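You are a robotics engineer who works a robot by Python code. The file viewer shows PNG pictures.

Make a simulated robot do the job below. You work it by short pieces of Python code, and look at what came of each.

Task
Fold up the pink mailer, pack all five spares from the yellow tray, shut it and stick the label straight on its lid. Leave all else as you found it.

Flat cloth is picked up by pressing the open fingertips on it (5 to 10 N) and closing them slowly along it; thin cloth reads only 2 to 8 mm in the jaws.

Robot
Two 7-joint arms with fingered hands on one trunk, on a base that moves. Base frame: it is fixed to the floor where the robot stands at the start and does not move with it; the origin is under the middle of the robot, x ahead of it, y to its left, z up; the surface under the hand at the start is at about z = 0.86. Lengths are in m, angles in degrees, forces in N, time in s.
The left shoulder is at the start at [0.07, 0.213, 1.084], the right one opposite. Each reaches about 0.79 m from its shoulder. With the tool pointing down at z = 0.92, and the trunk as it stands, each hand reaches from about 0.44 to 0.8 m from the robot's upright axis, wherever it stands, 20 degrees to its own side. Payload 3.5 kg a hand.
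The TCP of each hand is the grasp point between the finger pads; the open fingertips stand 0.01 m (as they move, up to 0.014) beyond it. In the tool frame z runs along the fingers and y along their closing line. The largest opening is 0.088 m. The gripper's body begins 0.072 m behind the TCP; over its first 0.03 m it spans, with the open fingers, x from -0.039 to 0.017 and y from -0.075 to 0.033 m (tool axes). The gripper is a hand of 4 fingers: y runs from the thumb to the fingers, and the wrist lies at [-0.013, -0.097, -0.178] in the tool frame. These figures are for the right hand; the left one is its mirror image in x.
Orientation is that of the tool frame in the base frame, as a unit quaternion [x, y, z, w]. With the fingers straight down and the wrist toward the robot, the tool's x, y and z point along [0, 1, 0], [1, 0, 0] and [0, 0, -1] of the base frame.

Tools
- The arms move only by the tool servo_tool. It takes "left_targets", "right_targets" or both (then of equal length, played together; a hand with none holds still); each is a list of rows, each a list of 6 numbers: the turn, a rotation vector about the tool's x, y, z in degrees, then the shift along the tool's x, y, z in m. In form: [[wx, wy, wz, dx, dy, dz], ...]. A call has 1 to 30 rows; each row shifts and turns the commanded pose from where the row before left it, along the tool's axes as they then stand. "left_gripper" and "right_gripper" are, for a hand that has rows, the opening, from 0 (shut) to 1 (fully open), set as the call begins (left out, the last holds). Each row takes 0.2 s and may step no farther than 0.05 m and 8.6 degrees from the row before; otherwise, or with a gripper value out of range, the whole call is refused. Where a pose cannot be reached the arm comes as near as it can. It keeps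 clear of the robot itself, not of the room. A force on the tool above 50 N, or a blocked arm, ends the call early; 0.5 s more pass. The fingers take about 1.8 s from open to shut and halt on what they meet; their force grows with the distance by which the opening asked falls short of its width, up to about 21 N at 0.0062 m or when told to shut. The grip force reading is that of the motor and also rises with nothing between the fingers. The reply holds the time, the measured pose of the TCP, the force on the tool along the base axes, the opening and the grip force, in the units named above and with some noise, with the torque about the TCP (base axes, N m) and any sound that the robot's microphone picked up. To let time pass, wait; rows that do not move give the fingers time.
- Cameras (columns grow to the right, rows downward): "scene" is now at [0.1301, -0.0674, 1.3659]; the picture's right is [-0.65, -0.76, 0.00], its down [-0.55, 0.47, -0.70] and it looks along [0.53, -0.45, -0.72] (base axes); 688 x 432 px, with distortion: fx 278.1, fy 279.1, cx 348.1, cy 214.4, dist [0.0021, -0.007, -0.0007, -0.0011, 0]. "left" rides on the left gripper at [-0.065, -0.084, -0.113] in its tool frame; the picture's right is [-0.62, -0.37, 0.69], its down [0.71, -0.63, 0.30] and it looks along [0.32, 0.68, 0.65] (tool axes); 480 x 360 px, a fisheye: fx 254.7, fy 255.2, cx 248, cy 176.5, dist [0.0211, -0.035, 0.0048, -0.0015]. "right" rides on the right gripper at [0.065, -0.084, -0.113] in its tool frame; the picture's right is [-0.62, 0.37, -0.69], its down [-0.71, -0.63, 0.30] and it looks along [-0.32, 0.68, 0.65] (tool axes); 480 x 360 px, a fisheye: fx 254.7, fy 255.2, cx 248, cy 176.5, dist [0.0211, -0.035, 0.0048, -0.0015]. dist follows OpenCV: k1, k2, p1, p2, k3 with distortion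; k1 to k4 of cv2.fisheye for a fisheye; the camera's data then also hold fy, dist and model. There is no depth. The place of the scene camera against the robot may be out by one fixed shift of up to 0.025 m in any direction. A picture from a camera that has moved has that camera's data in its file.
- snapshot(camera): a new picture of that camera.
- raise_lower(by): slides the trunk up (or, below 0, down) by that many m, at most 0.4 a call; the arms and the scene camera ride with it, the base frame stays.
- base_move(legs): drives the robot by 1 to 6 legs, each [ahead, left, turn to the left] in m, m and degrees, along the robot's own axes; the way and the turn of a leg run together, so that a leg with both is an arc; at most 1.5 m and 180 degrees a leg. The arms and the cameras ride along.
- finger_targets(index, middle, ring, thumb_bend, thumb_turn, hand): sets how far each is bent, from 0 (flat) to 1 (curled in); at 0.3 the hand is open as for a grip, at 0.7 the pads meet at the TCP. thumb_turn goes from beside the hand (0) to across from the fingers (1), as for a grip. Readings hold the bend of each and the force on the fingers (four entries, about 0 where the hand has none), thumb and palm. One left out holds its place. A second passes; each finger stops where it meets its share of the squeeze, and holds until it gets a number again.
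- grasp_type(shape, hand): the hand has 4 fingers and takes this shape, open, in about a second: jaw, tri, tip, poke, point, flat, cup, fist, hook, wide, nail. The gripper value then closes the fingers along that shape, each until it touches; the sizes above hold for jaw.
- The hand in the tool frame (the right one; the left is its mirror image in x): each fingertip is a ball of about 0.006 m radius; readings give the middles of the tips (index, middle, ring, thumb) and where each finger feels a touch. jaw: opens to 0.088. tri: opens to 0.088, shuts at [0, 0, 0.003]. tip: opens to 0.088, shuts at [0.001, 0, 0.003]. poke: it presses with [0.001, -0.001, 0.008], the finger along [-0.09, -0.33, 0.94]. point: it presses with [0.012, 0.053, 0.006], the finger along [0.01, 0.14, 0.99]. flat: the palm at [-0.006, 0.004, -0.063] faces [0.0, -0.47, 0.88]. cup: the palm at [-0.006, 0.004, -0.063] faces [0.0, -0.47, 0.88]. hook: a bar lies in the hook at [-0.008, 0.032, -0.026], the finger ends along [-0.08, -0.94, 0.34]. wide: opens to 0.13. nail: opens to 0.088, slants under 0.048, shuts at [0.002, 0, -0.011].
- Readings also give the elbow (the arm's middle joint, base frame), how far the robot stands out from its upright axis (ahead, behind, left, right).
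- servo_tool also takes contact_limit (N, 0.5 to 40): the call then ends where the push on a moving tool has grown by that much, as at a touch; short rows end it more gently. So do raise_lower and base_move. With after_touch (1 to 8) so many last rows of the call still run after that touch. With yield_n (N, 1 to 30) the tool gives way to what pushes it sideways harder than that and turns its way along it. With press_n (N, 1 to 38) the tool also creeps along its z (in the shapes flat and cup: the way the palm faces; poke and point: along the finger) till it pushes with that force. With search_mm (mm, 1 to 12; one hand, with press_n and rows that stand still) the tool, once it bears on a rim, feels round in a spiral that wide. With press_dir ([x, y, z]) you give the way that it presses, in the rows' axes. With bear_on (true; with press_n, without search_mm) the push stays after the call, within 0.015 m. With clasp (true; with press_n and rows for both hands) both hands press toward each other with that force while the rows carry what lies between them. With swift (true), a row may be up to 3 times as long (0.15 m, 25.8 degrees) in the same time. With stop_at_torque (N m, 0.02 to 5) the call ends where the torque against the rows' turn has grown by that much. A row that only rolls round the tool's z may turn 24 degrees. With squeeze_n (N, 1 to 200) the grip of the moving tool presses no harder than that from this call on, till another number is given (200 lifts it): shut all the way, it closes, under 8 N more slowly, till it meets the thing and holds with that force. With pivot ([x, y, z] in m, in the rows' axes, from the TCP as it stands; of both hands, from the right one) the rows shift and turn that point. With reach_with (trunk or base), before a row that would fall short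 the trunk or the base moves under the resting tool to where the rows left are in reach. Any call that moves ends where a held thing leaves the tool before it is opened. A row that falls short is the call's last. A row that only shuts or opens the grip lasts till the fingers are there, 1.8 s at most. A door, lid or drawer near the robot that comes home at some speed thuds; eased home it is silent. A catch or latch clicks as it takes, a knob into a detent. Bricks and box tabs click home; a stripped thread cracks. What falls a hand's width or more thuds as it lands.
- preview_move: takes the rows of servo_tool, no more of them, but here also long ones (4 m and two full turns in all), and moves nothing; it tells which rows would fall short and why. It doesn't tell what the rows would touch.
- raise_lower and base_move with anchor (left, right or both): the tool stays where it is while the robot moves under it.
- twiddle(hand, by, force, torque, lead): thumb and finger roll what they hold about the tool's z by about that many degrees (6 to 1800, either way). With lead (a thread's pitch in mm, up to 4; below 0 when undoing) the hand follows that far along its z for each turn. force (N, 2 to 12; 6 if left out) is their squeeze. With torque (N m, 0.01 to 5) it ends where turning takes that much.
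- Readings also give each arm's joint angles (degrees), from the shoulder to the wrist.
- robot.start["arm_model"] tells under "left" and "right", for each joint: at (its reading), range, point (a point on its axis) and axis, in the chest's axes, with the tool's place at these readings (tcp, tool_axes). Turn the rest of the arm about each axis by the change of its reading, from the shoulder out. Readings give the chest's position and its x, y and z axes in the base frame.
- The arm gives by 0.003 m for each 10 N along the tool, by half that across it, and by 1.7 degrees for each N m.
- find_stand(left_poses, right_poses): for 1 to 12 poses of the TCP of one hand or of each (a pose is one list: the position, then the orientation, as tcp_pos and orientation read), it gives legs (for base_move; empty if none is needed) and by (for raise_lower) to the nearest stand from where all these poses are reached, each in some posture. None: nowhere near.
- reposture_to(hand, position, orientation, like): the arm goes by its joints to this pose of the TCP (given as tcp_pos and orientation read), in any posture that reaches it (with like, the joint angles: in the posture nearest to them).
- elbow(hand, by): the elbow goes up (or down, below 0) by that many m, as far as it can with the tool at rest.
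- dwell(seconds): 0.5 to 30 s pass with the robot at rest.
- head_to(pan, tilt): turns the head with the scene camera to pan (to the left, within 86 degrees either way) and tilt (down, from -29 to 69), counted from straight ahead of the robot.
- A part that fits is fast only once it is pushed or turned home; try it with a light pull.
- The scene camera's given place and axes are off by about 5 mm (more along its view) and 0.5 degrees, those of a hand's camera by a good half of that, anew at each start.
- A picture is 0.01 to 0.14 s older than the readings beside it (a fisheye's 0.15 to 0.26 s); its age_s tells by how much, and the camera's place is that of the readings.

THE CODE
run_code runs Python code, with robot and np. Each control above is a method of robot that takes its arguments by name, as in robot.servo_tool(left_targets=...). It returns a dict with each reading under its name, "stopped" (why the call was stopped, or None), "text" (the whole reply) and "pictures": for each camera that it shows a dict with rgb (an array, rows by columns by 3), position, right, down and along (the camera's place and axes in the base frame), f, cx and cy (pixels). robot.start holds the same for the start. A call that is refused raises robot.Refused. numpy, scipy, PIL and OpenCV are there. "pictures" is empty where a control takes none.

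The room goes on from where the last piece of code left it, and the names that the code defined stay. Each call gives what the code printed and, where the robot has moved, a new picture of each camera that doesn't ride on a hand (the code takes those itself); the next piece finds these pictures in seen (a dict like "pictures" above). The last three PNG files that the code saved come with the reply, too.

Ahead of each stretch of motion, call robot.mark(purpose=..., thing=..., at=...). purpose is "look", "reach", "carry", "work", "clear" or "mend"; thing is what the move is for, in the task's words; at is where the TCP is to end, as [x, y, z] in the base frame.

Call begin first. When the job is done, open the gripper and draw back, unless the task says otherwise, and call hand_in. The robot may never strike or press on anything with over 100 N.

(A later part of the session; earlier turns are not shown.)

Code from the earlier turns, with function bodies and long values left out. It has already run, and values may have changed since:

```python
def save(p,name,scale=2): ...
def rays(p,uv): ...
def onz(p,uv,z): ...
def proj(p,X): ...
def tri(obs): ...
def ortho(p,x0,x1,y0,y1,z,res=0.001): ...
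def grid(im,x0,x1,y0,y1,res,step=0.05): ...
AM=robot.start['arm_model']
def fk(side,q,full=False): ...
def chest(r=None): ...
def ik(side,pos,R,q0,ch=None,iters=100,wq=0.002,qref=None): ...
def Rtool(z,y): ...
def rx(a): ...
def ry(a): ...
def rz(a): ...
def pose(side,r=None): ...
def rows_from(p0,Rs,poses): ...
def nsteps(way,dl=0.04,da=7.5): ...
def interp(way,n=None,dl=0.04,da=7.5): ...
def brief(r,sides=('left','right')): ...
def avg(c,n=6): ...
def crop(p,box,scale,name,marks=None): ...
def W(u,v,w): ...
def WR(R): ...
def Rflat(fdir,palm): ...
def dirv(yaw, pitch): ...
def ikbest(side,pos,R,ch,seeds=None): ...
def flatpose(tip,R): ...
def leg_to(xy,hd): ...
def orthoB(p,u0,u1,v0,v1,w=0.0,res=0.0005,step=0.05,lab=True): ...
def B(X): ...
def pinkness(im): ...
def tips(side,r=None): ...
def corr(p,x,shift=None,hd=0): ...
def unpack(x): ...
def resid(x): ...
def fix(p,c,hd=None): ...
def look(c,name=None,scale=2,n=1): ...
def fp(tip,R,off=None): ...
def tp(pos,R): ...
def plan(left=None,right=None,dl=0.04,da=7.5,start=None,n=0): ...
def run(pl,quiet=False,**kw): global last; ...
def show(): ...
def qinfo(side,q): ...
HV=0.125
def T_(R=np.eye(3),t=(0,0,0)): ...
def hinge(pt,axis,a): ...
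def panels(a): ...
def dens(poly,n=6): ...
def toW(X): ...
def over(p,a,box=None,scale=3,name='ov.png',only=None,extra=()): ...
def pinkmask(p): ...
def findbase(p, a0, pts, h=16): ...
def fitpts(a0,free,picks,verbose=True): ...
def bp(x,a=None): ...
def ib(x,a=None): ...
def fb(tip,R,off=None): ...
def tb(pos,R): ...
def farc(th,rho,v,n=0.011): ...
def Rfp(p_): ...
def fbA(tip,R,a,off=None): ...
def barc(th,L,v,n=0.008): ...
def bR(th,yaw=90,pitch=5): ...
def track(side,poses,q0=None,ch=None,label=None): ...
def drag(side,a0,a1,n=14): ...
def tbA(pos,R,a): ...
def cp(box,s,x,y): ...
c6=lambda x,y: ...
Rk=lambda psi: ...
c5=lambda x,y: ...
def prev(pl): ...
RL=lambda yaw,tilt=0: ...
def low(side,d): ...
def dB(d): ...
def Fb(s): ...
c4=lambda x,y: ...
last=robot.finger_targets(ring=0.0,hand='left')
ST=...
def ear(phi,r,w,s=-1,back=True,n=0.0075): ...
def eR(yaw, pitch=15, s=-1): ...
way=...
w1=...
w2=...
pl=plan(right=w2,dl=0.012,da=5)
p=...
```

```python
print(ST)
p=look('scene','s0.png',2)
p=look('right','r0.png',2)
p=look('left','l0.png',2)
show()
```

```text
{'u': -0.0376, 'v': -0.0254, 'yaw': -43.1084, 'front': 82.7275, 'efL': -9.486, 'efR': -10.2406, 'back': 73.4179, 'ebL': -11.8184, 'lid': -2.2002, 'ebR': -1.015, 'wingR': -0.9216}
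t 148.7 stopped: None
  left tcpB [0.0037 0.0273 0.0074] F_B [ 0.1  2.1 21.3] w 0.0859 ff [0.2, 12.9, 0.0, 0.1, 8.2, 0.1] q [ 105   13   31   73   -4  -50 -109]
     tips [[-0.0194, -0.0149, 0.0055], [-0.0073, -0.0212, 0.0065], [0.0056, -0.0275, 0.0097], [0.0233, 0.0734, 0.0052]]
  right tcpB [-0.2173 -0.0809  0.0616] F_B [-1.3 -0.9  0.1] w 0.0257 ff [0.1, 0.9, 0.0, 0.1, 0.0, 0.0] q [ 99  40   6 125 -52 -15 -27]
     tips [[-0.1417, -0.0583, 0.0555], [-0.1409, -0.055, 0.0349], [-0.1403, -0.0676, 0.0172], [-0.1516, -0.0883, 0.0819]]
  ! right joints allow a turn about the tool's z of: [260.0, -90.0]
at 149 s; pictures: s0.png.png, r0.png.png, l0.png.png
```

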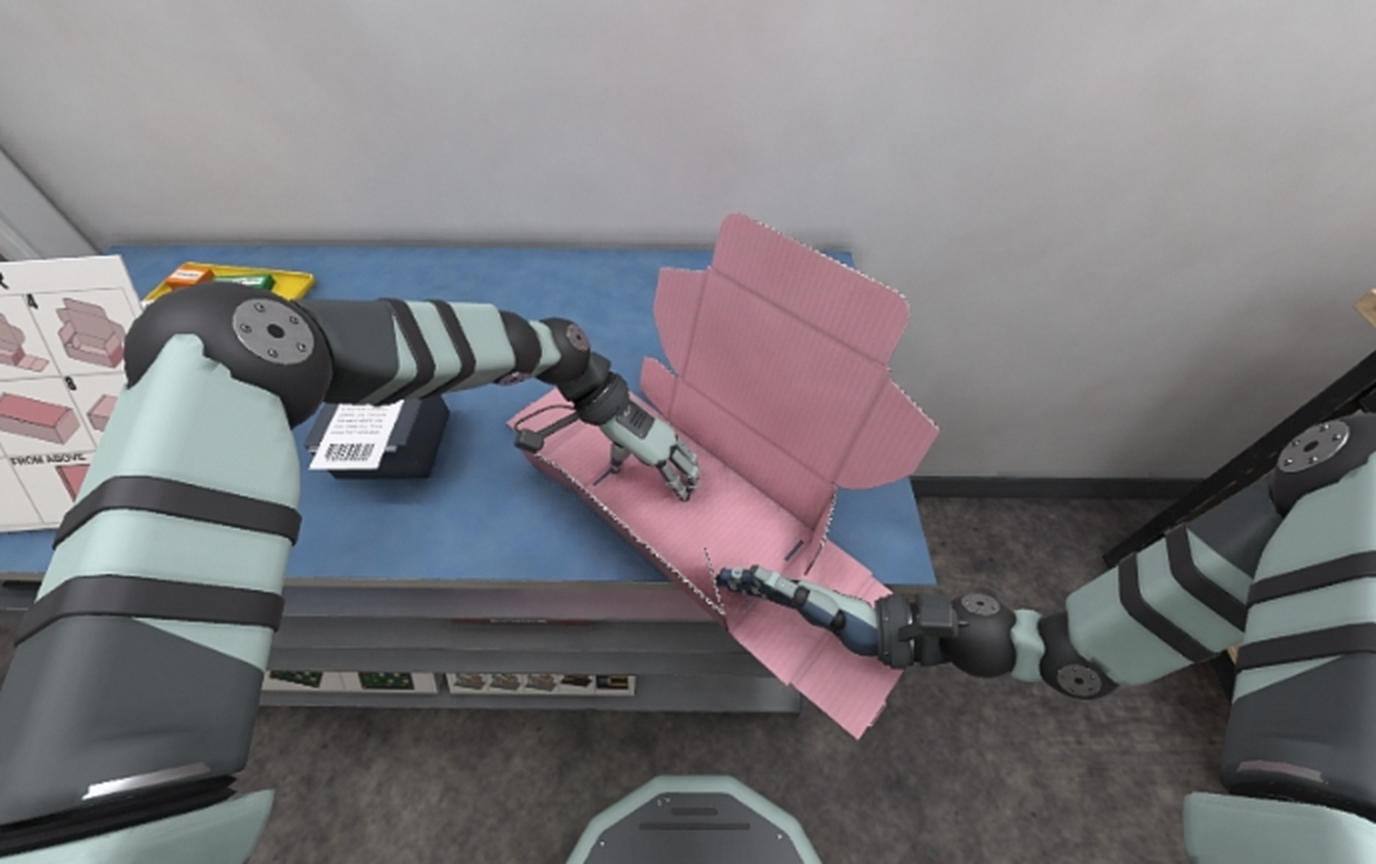

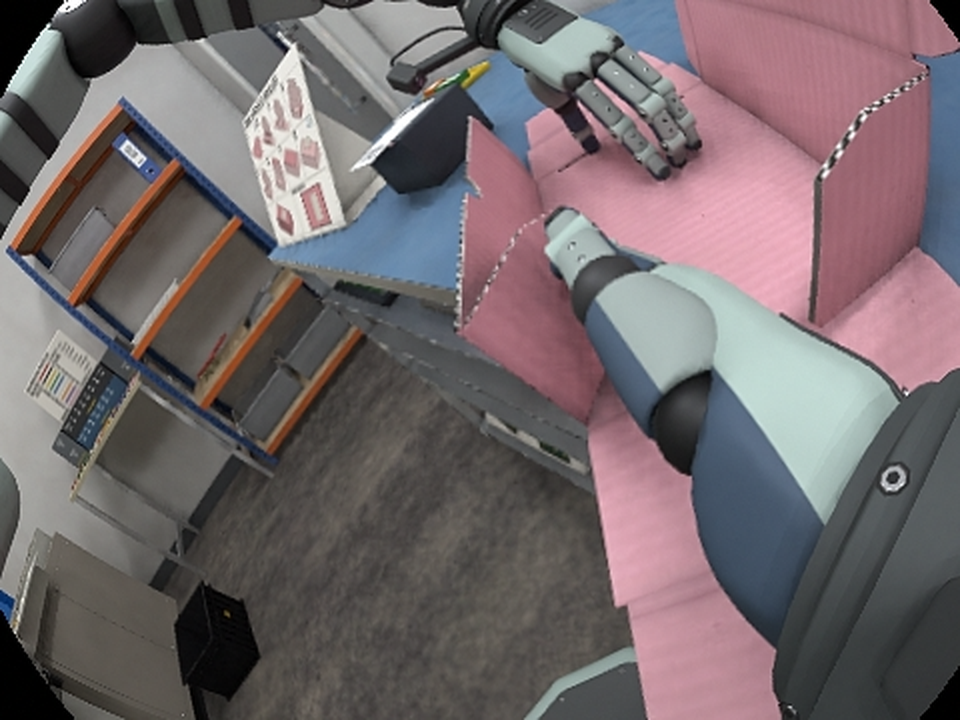

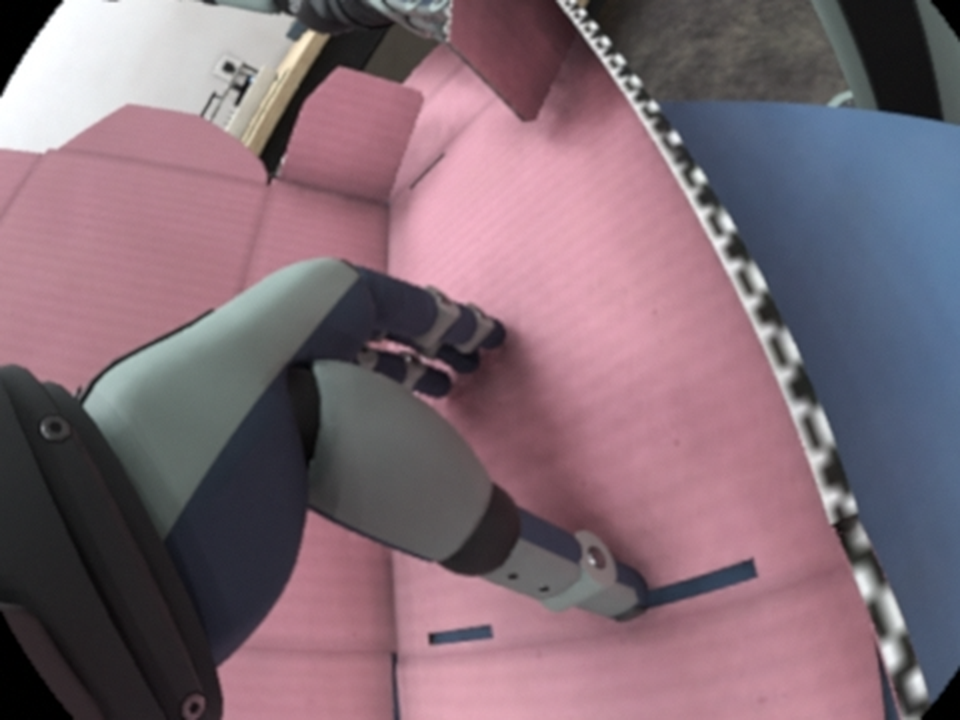

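```python
def RJ(p,s=-1,yaw=0):
    t=np.radians(p); z=np.array([0,-s*np.cos(t),-np.sin(t)]); y=np.array([0,-s*np.sin(t),np.cos(t)])
    return rz(yaw)@np.stack([np.cross(y,z),y,z],1)
def jt(g): return 0.006+0.044*g, 0.003+0.005*np.sin(np.pi*g)
def aw(a,w,s=-1,u=0.0): return [u,s*(HV-a),w]
def jf(a,w,p,g,s=-1,u=0.0,yaw=0):   # pose by middle fingertip
    y,z=jt(g); return fb(aw(a,w,s,u),RJ(p,s,yaw),off=[0.009*s,y,z])
def rollpose(phi,r2,wt,s=-1,u=0.0,at=-0.007):
    h=np.radians(phi/2); t=np.radians(phi)
    c2=np.array([0.0072*np.sin(h),0.0758+0.0072*np.cos(h)])
    F=c2+r2*np.array([np.sin(t),np.cos(t)])+0.007*np.array([-np.cos(t),np.sin(t)])
    T=np.array([at,wt]); d=F-T; L=np.linalg.norm(d); p=np.degrees(np.arctan2(d[0],d[1])); g=(L-0.012)/0.088
    return F,p,g
for a in [(50,.028,.048),(70,.033,.048),(90,.036,.05),(105,.04,.048),(120,.045,.043),(135,.046,.039),(150,.046,.035),(165,.046,.032),(180,.046,.03)]:
    F,p,g=rollpose(*a); print(a,F.round(4),round(p,1),round(g,2))
g=0.54
w1=[fb([-0.045,-0.15,0.038],eR(100)),fb([-0.035,-0.19,0.05],eR(98))]
w2=[jf(-0.16,0.06,35,g),jf(-0.18,0.02,35,g),jf(-0.18,-0.025,35,g),jf(-0.14,-0.025,32,g),jf(-0.11,0.03,30,g),jf(-0.07,0.065,28,g),jf(-0.035,0.085,26,g),jf(0.02,0.105,26,g),jf(0.041,0.088,52,g),jf(0.049,0.063,70,g),jf(0.014,0.03,90,0.1)]
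q=track('right',w1+w2)
```

```text
(50, 0.028, 0.048) [0.02   0.1057] 25.1 0.59
(70, 0.033, 0.048) [0.0327 0.0996] 37.6 0.6
(90, 0.036, 0.05) [0.0411 0.0879] 51.8 0.56
(105, 0.04, 0.048) [0.0462 0.0766] 61.7 0.55
(120, 0.045, 0.043) [0.0487 0.063 ] 70.3 0.54
(135, 0.046, 0.039) [0.0441 0.051 ] 76.8 0.46
(150, 0.046, 0.035) [0.036  0.0413] 81.6 0.36
(165, 0.046, 0.032) [0.0258 0.0341] 86.3 0.24
(180, 0.046, 0.03) [0.0142 0.0298] 90.5 0.1
0 err 0 mm 0 deg q [104  46  -6 128 -54 -24 -34] elbow [-0.24 -0.45  0.34] wrist [-0.25 -0.33  0.1 ]
1 err 0 mm 0 deg q [110  49 -19 131 -56 -30 -37] elbow [-0.26 -0.47  0.36] wrist [-0.28 -0.36  0.11]
2 err 0 mm 0 deg q [ 109   90  -20  127  -59  -38 -137] elbow [-0.45 -0.53  0.29] wrist [-0.38 -0.4   0.06]
3 err 0 mm 0 deg q [ 119  102  -23  117  -47  -45 -138] elbow [-0.5  -0.52  0.26] wrist [-0.4  -0.41  0.02]
4 err 0 mm 0 deg q [ 131  112  -28  108  -37  -49 -141] elbow [-0.52 -0.5   0.22] wrist [-0.4  -0.41 -0.02]
5 err 0 mm 0 deg q [ 140  117  -32  108  -29  -47 -144] elbow [-0.52 -0.49  0.19] wrist [-0.37 -0.39 -0.03]
6 err 0 mm 0 deg q [ 139  112  -29  120  -31  -39 -144] elbow [-0.51 -0.5   0.21] wrist [-0.35 -0.36  0.01]
7 err 0 mm 0 deg q [ 145  113  -29  126  -27  -32 -145] elbow [-0.5 -0.5  0.2] wrist [-0.32 -0.33  0.04]
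8 err 0 mm 0 deg q [ 153  118  -31  128  -21  -26 -146] elbow [-0.49 -0.49  0.17] wrist [-0.3  -0.31  0.05]
9 err 0 mm 0 deg q [ 166  126  -34  129  -13  -15 -147] elbow [-0.47 -0.47  0.13] wrist [-0.26 -0.27  0.07]
10 err 3 mm 1 deg q [ 168  145   -4  139   39   20 -133] elbow [-0.47 -0.4   0.07] wrist [-0.24 -0.25  0.15]
11 err 28 mm 10 deg q [ 168  145   -7  142   43   33 -131] elbow [-0.47 -0.4   0.07] wrist [-0.26 -0.23  0.15]
12 err 47 mm 19 deg q [ 168  145   -8  142   50   43 -128] elbow [-0.47 -0.4   0.07] wrist [-0.27 -0.23  0.15]
at 149 s; pictures: none, as the robot has not moved
```

```python
def chest_at(ahead,left,turn,dz):
    c,C=chest(); return c+C@np.array([ahead,left,0])+[0,0,dz], rz(turn)@C
def tr2(side,poses,q0,ch,verbose=False):
    q=np.array(q0,float); rg=np.array(AM[side]['range']); worst=0; mg=99; out=[]
    for p_,R_ in poses:
        q,e,ea=ik(side,p_,R_,q,ch,wq=0.002,qref=0.7*q+0.3*rg.mean(1),iters=40)
        worst=max(worst,e*1000+ea); m=np.min(np.minimum(q-rg[:,0],rg[:,1]-q)); mg=min(mg,m); out.append(q.round().astype(int))
        if verbose: print('  ',q.round().astype(int),round(e*1000),round(ea))
    return worst,mg,out
for opt in [(0,0,0,0.09),(0,0,-20,0),(0,0,-20,0.08),(-0.05,0,-20,0.0),(-0.08,0.05,-25,0.0),(-0.08,0.05,-25,0.05),(-0.05,0.1,-30,0.0),(-0.1,0.0,-25,0.0),(-0.06,0.0,-30,0.03),(-0.06,0.0,-15,0.03)]:
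    ch=chest_at(*opt)
    wr,mr,qs=tr2('right',w1+w2,last['right_joint angles'],ch)
    wl,ml,ql=tr2('left',[pose('left')],last['left_joint angles'],ch)
    print(opt,'R %.0f %.0f'%(wr,mr),'L %.0f %.0f'%(wl,ml),ql[0],qs[4],qs[-1])
```

```text
(0, 0, 0, 0.09) R 0 2 L 0 29 [  90    6   23   56  -18  -50 -103] [   1   55   82   72  -82  -43 -112] [101  32  34 124   4  32 -74]
(0, 0, -20, 0) R 0 10 L 0 50 [ 119   34    9   94  -13  -39 -108] [  61   54   27  100  -72  -31 -120] [116   9  45 118  12  13 -59]
(0, 0, -20, 0.08) R 0 2 L 0 55 [ 103   32   12   84  -18  -36 -110] [  40   43   39   71  -82  -32 -107] [104   5  38 110   5  19 -66]
(-0.05, 0, -20, 0.0) R 0 10 L 0 56 [ 112   33   13   78  -17  -48 -104] [  63   48   29   94  -72  -27 -113] [116   4  42 106   8   5 -58]
(-0.08, 0.05, -25, 0.0) R 0 7 L 0 56 [ 109   33   15   72  -17  -49 -100] [ 65  41  31  77 -76 -30 -95] [116  -1  34  94  -2  -7 -60]
(-0.08, 0.05, -25, 0.05) R 0 2 L 0 55 [  99   32   18   65  -19  -48 -101] [ 50  35  39  55 -82 -32 -86] [109  -5  30  89  -6  -4 -61]
(-0.05, 0.1, -30, 0.0) R 0 2 L 0 55 [ 115   36   14   84  -13  -39 -100] [ 61  41  36  64 -81 -39 -84] [118   0  31  96  -6  -9 -64]
(-0.1, 0.0, -25, 0.0) R 0 11 L 0 59 [ 107   37   14   65  -19  -56 -102] [  66   36   31   82  -71  -24 -102] [114  -9  38  87   1  -8 -54]
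(-0.06, 0.0, -30, 0.03) R 0 9 L 0 56 [ 114   44    4   82  -19  -45 -108] [  60   32   31   76  -73  -27 -102] [111 -12  40  91   2  -2 -58]
(-0.06, 0.0, -15, 0.03) R 0 3 L 0 48 [ 101   25   19   65  -19  -52 -102] [  54   47   31   85  -80  -25 -109] [112   7  38 106   6   9 -60]
at 149 s; pictures: none, as the robot has not moved
```

```python
c,C=chest(); pr,Rr=pose('right'); e=c+rz(-20)@(pr-c)
robot.mark(purpose='clear',thing='right front ear of the pink mailer',at=e.round(3).tolist())
last=robot.base_move(legs=[[0,0,-20]],anchor='left'); show()
print([l for l in last['text'].split('\n') if 'pressing' in l or 'heading' in l])
print(ib(B(tips('right'))).round(3), ib(B(tips('left'))).round(3))
robot.head_to(pan=20,tilt=52) if False else None
p=look('scene','s1',2)
```

```text
t 152.1 stopped: None
  left tcpB [0.0021 0.0255 0.0062] F_B [-0.4  2.3 22.2] w 0.0854 ff [0.2, 14.1, 0.1, 0.1, 8.0, 0.1] q [ 119   39   16   95   -3  -39 -114]
     tips [[-0.0211, -0.0167, 0.0044], [-0.0091, -0.023, 0.0054], [0.0039, -0.0293, 0.0086], [0.0219, 0.0728, 0.0032]]
  right tcpB [-0.2545 -0.1771  0.0608] F_B [0.6 0.5 0.2] w 0.0257 ff [0.1, 0.0, 0.0, 0.0, 0.0, 0.0] q [100  40   6 125 -52 -15 -26]
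     tips [[-0.1757, -0.1816, 0.0547], [-0.1728, -0.1785, 0.0346], [-0.1776, -0.1908, 0.0163], [-0.1952, -0.2065, 0.0811]]
['left_still pressing with: 22', 'robot x, y, heading: [0.0064, -0.4181, -34.2]']
[[ 0.006 -0.208  0.055]
 [ 0.006 -0.204  0.035]
 [ 0.011 -0.216  0.016]
 [ 0.009 -0.24   0.081]] [[ 0.006  0.018  0.004]
 [ 0.019  0.021  0.005]
 [ 0.033  0.025  0.009]
 [-0.024  0.112  0.003]]
at 152 s; pictures: scene, s1.png
```

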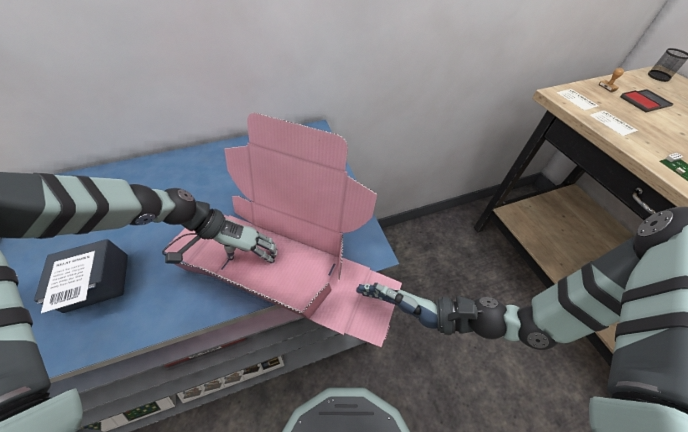

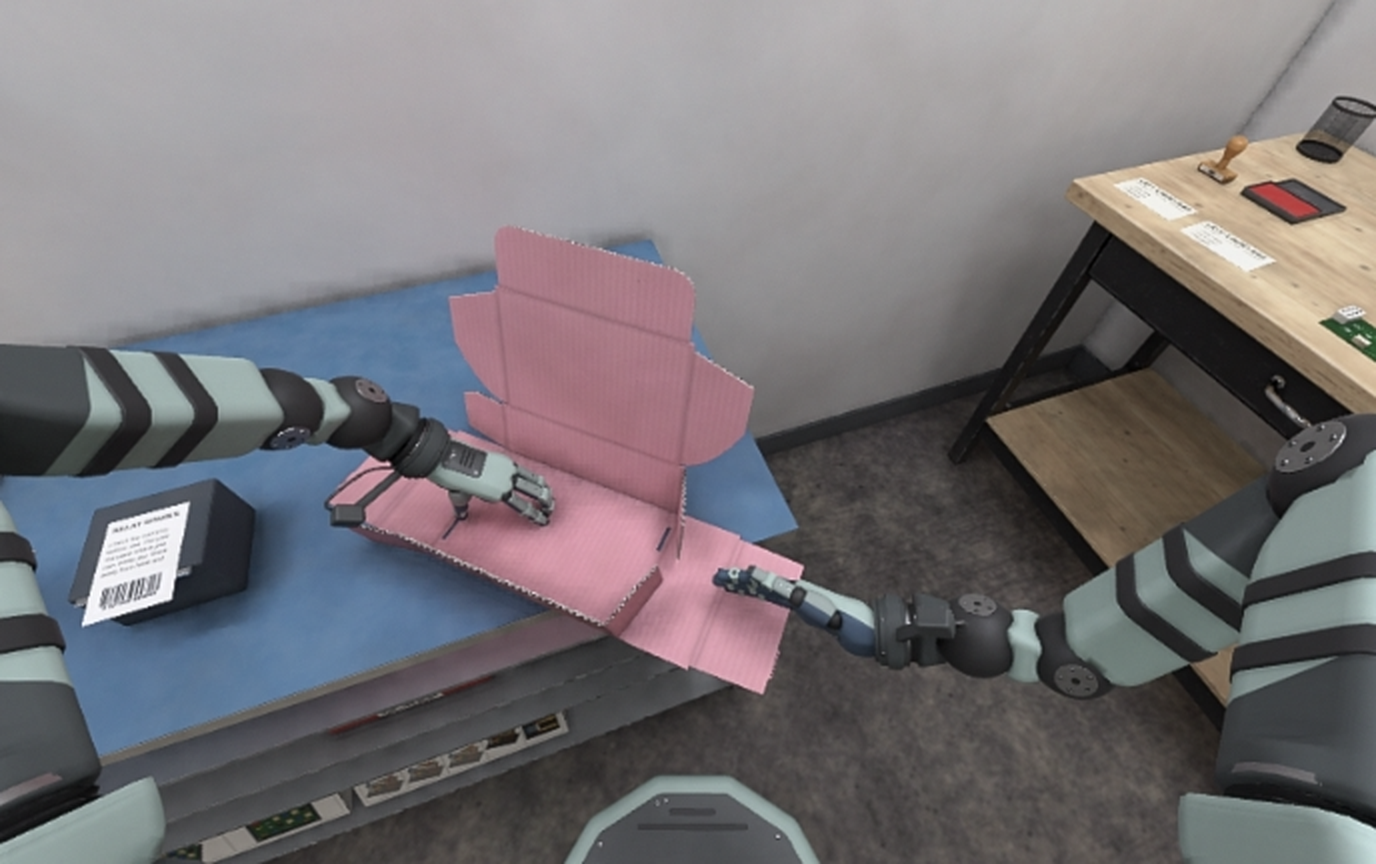

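```python
p=look('scene','s1',2,n=3)
ST.update(ebR=63,efR=70)
box=(150,100,420,360)
over(p,ST,box,4,'ov.png')
crop(p,(280,220,420,360),8,'c.png')
pr=look('right','r1',2)
```

```text
at 152 s; pictures: ov.png, c.png, r1.png
```

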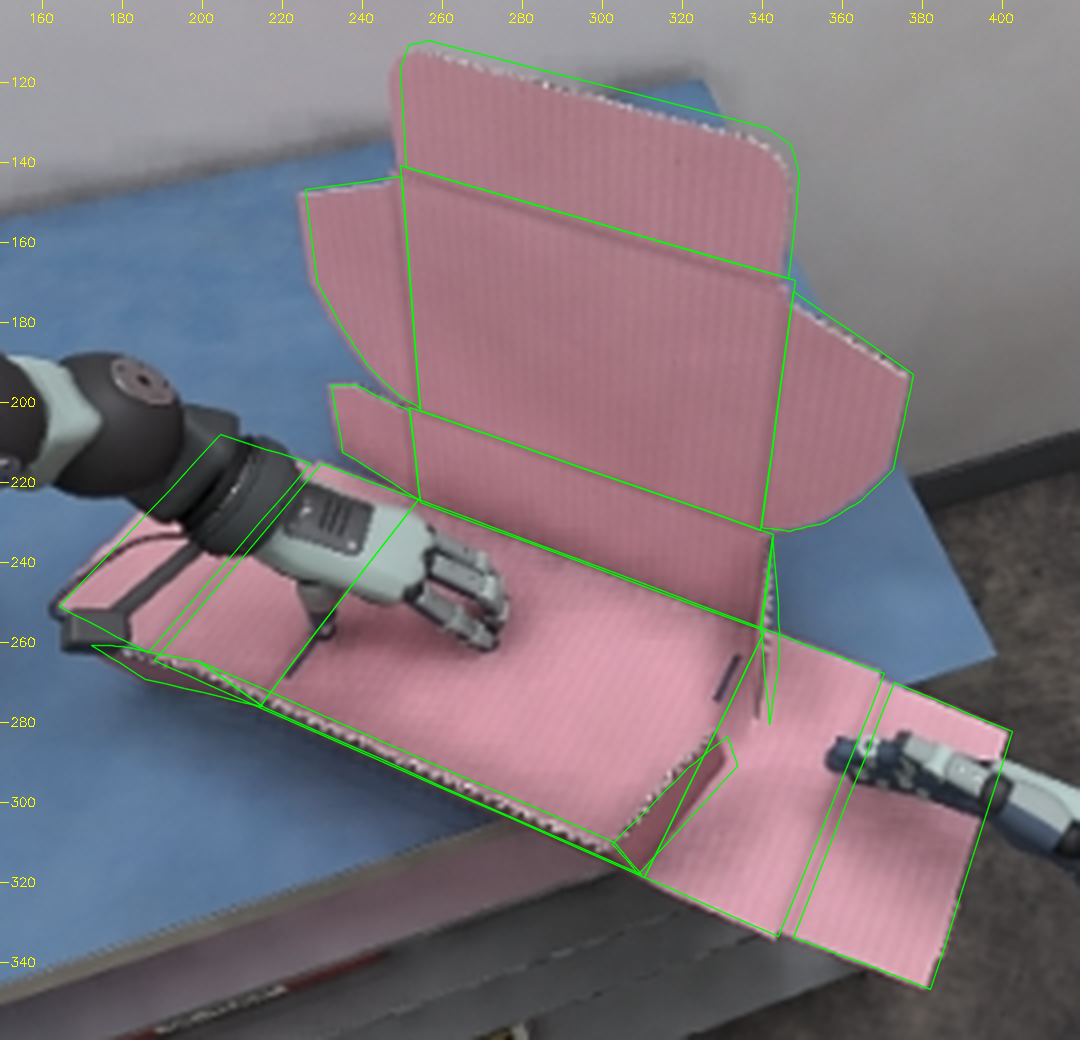

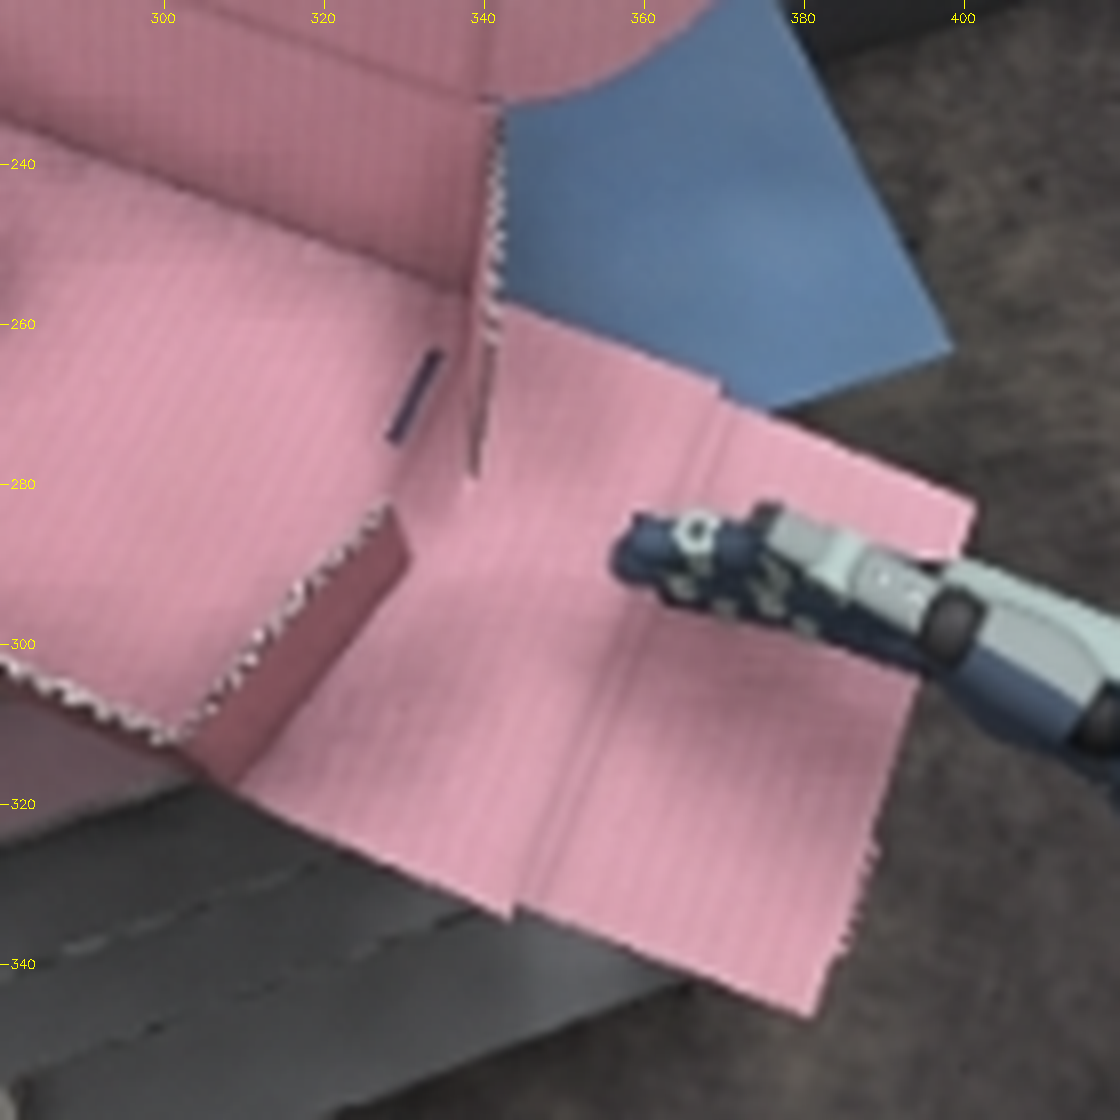

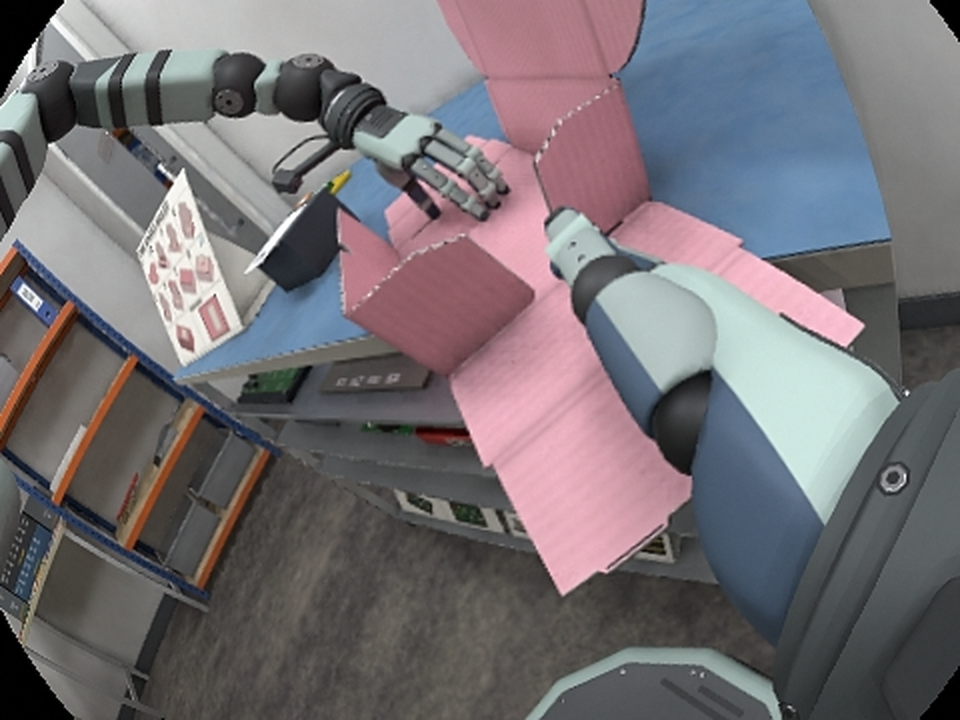

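```python
bx=(280,220,420,360); f0=(0,0)
picks=[(p,'inR',1,cp(bx,8,812,1017)),(p,'inR',2,cp(bx,8,976,506)),(p,'sideR',1,cp(bx,8,512,919)),(p,'sideR',2,cp(bx,8,720,383)),(p,'sideR',0,cp(bx,8,238,792)),
 (pr,'inR',1,cp(f0,2,562,596)),(pr,'inR',2,cp(f0,2,864,326)),(pr,'sideR',1,cp(f0,2,484,466)),(pr,'sideR',2,cp(f0,2,741,240)),(pr,'sideR',0,cp(f0,2,452,376)),(pr,'sideR',3,cp(f0,2,652,201)),
 (p,'efR',1,cp(bx,8,411,558)),(pr,'efR',1,cp(f0,2,534,294)),(p,'ebR',1,cp(bx,8,474,478)),(pr,'ebR',2,cp(f0,2,535,163)),(pr,'front',1,cp(f0,2,346,314)),(pr,'back',1,cp(f0,2,618,78))]
a=fitpts(ST,['u','v','yaw','sideR','efR','ebR','front','back'],picks)
over(pr,a,None,2,'ov.png')
```

```text
{'u': -0.037, 'v': -0.0276, 'yaw': -43.5933, 'front': 79.716, 'efL': -9.486, 'efR': 73.5939, 'back': 72.736, 'ebL': -11.8184, 'lid': -2.2002, 'ebR': 66.9901, 'wingR': -0.9216, 'sideR': -0.6643} res [1.2, 0.7, 1.6, 0.4, 0.8, -0.8, 1.8, 0.8, 1.6, -0.1, -0.1, -1.2, -0.7, 0.3, 0.7, -1.0, -0.7, 0.7, -1.9, 1.1, -0.1, -0.6, 1.7, -0.2, 1.1, -0.9, 1.4, 0.7, -0.7, -0.9, -1.7, -0.4, -1.2, -0.6]
at 152 s; pictures: ov.png
```

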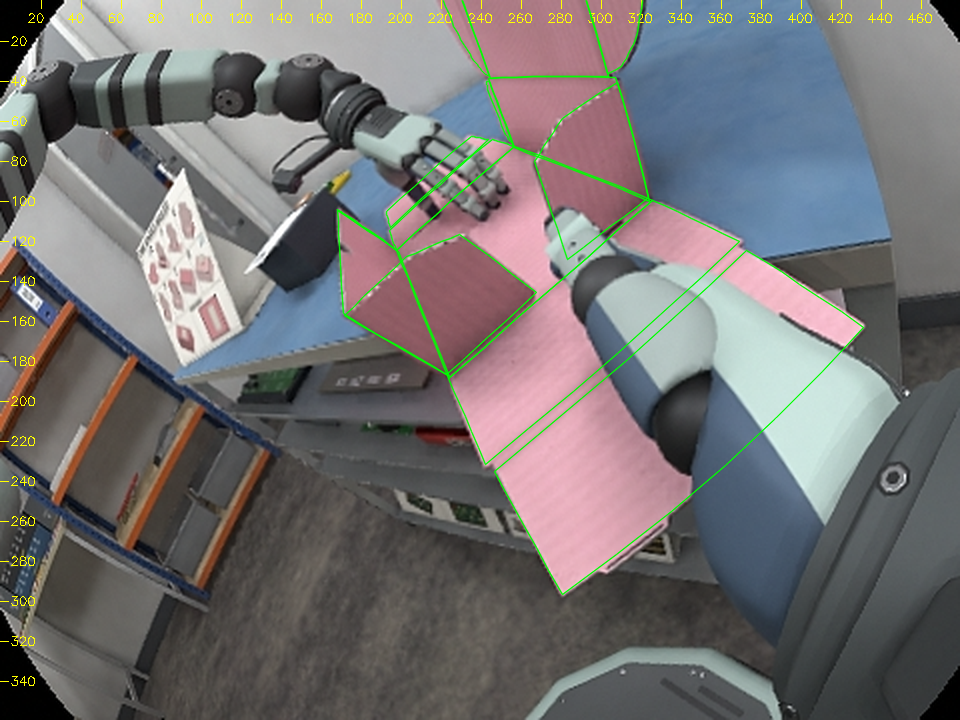

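```python
ST=dict(a); ST['sideR']=0
g=0.58
wa=[jf(-0.168,0.05,35,g),jf(-0.182,0.005,35,g),jf(-0.172,-0.028,33,g),jf(-0.138,-0.022,30,g),jf(-0.11,0.028,28,g)]
wb=[jf(-0.07,0.062,26,g),jf(-0.035,0.083,24,g),jf(-0.005,0.097,24,g),jf(0.02,0.105,25,g)]
wc=[jf(0.033,0.0996,37.6,g),jf(0.0425,0.088,52,g),jf(0.048,0.0766,62,g),jf(0.051,0.063,70,g),jf(0.014,0.03,90,0.1)]
pl=plan(right=wa); ok=prev(pl)
al=wa+wb+wc
print(robot.preview_move(right_targets=rows_from(*pose('right'),al))['text'])
```

```text
18 rows: ['every row is in reach']
every row is in reach
right fingertips at the last pose, as now bent (base frame): [[0.413, -0.539, 0.914], [0.431, -0.55, 0.909], [0.439, -0.568, 0.918], [0.38, -0.539, 0.938]]
at 152 s; pictures: scene
```

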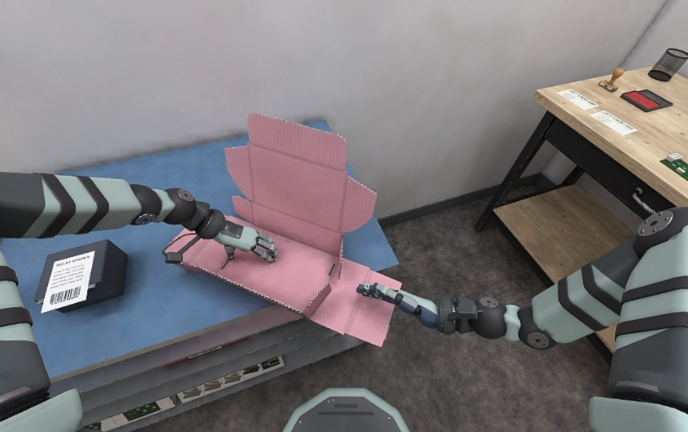

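```python
robot.mark(purpose='reach',thing='right side wall of the pink mailer',at=wa[-1][0].round(3).tolist())
last=robot.grasp_type(shape='jaw',hand='right')
pl=plan(right=wa)
if prev(pl): run(pl,right_gripper=g)
def bt(s): return ib(B(tips(s))).round(4).tolist()
print(bt('right'),Fb('right'),Fb('left'))
p=look('scene',None,2); crop(p,(200,140,480,380),4,'c.png')
pr=look('right','r1',2)
```

```text
18 rows: ['every row is in reach']
t 157.0 stopped: None
  left tcpB [0.0022 0.0255 0.0061] F_B [ 0.   2.6 22. ] w 0.0854 ff [0.3, 14.2, 0.0, 0.1, 7.5, 0.0] q [ 119   39   16   95   -3  -39 -114]
     tips [[-0.021, -0.0166, 0.0042], [-0.009, -0.023, 0.0052], [0.004, -0.0293, 0.0084], [0.022, 0.0728, 0.0033]]
  right tcpB [-0.2172 -0.2028  0.0039] F_B [ 0.4 -0.4 -0.8] w 0.0506 ff [0.0, 0.9, 0.0, 0.0, 0.0, 0.0] q [  63   49   34  109  -67  -24 -126]
     tips [[-0.2085, -0.1864, 0.0289], [-0.1983, -0.1964, 0.0298], [-0.1899, -0.2086, 0.0319], [-0.2257, -0.2118, -0.0253]]
  ! right joints allow a turn about the tool's z of: [120.0, -70.0]
[[-0.0147, -0.2332, 0.0289], [-0.0004, -0.2335, 0.0298], [0.0141, -0.2365, 0.0319], [-0.0097, -0.2635, -0.0253]] [ 0.6 -0.  -0.8] [-1.8  1.9 22. ]
at 157 s; pictures: scene, c.png, r1.png
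```

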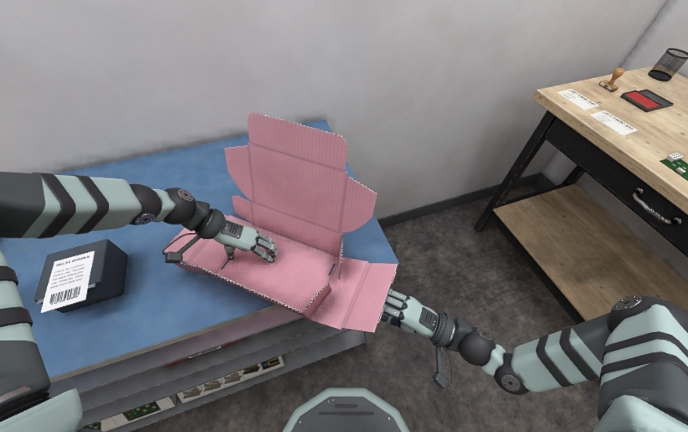

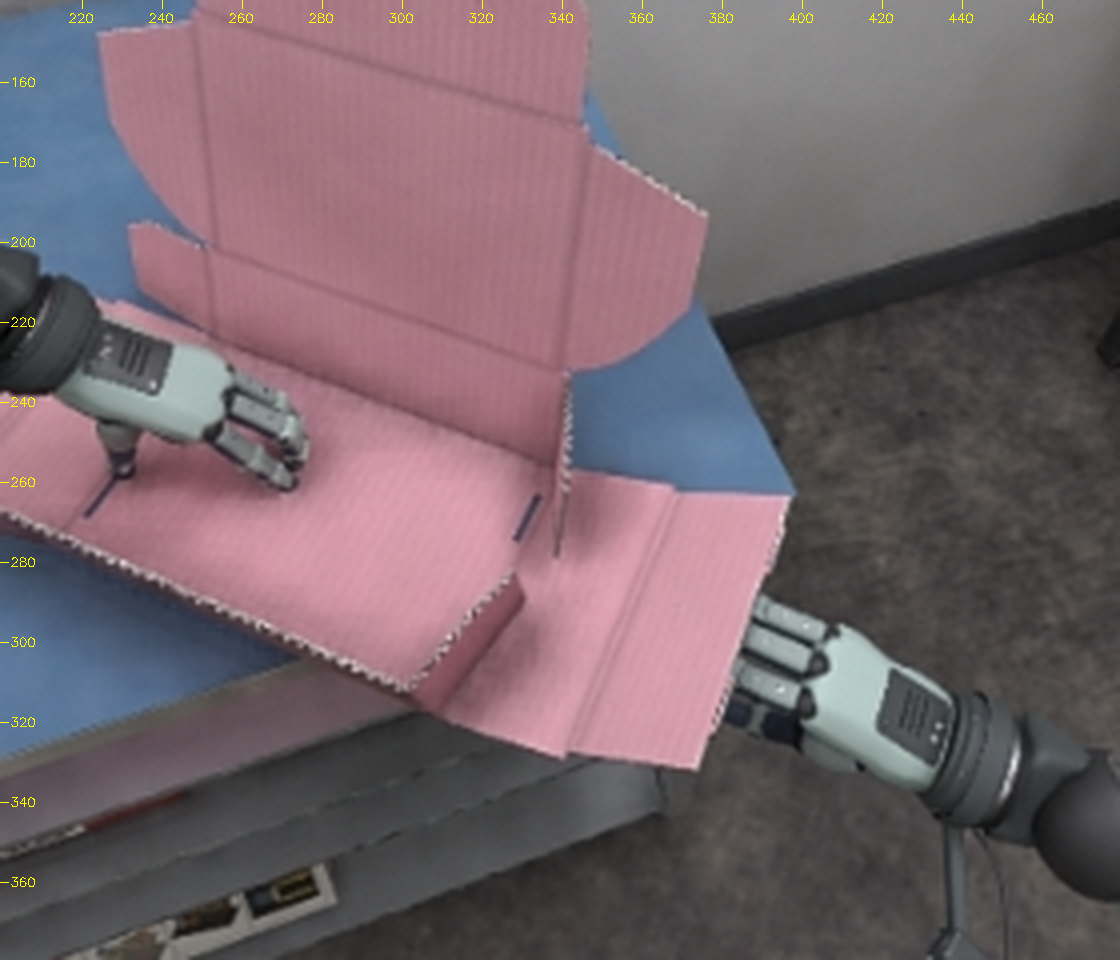

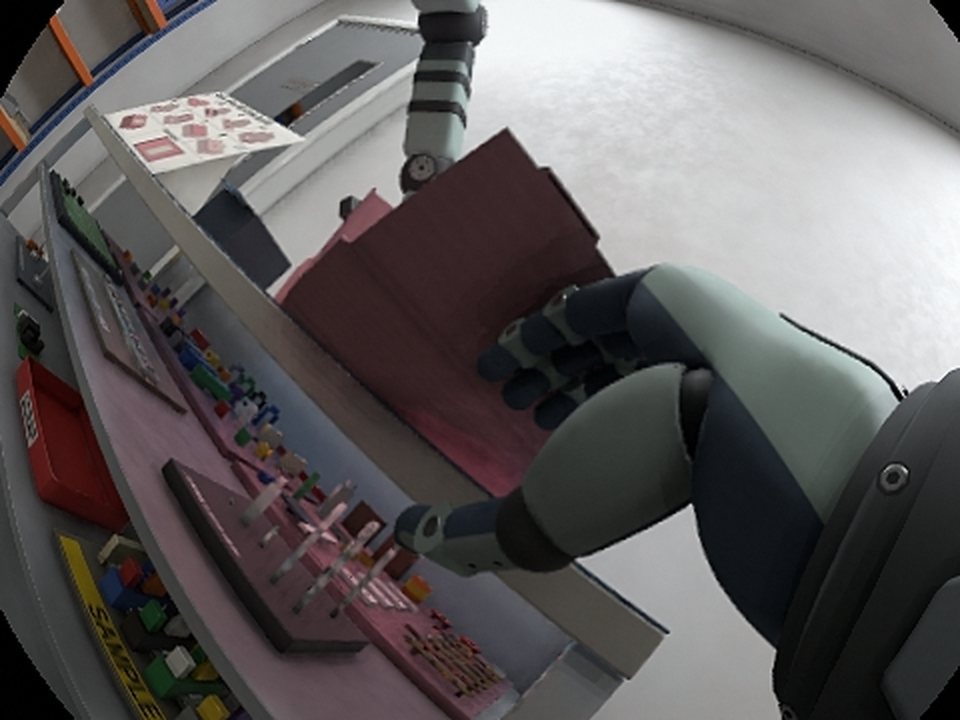

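```python
wb=[jf(-0.07,0.05,24,g),jf(-0.035,0.07,20,g),jf(-0.012,0.083,18,g),jf(0.003,0.097,19,g),jf(0.019,0.105,25,g)]
robot.mark(purpose='work',thing='right side wall of the pink mailer',at=wb[-1][0].round(3).tolist())
pl=plan(right=wb,dl=0.016)
if prev(pl): run(pl)
print(bt('right'),Fb('right'),Fb('left'))
p=look('scene',None,2); crop(p,(220,160,440,360),5,'c.png')
pr=look('right','r1',2); pl_=look('left','l1',2)
```

```text
10 rows: ['every row is in reach']
t 159.5 stopped: None
  left tcpB [0.0022 0.0255 0.0061] F_B [-1.   2.5 20.7] w 0.0854 ff [0.3, 14.1, 0.1, 0.0, 7.5, 0.1] q [ 119   39   16   95   -3  -39 -114]
     tips [[-0.021, -0.0166, 0.0042], [-0.009, -0.023, 0.0052], [0.004, -0.0293, 0.0084], [0.022, 0.0728, 0.0033]]
  right tcpB [-0.1351 -0.1166  0.0822] F_B [-0.9 -1.4  1.3] w 0.0509 ff [0.1, 2.5, 0.0, 0.0, 0.1, 0.0] q [  70   36   45  115  -60   -6 -126]
     tips [[-0.1278, -0.1019, 0.1102], [-0.1173, -0.1129, 0.1099], [-0.1089, -0.1234, 0.111], [-0.1424, -0.1244, 0.0524]]
  ! right joints allow a turn about the tool's z of: [90.0, -110.0]
[[-0.0145, -0.1164, 0.1102], [0.0007, -0.1171, 0.1099], [0.014, -0.119, 0.111], [-0.0095, -0.1428, 0.0524]] [ 0.4 -1.7  1.3] [-2.5  1.1 20.7]
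at 159 s; pictures: scene, c.png, r1.png, l1.png
```

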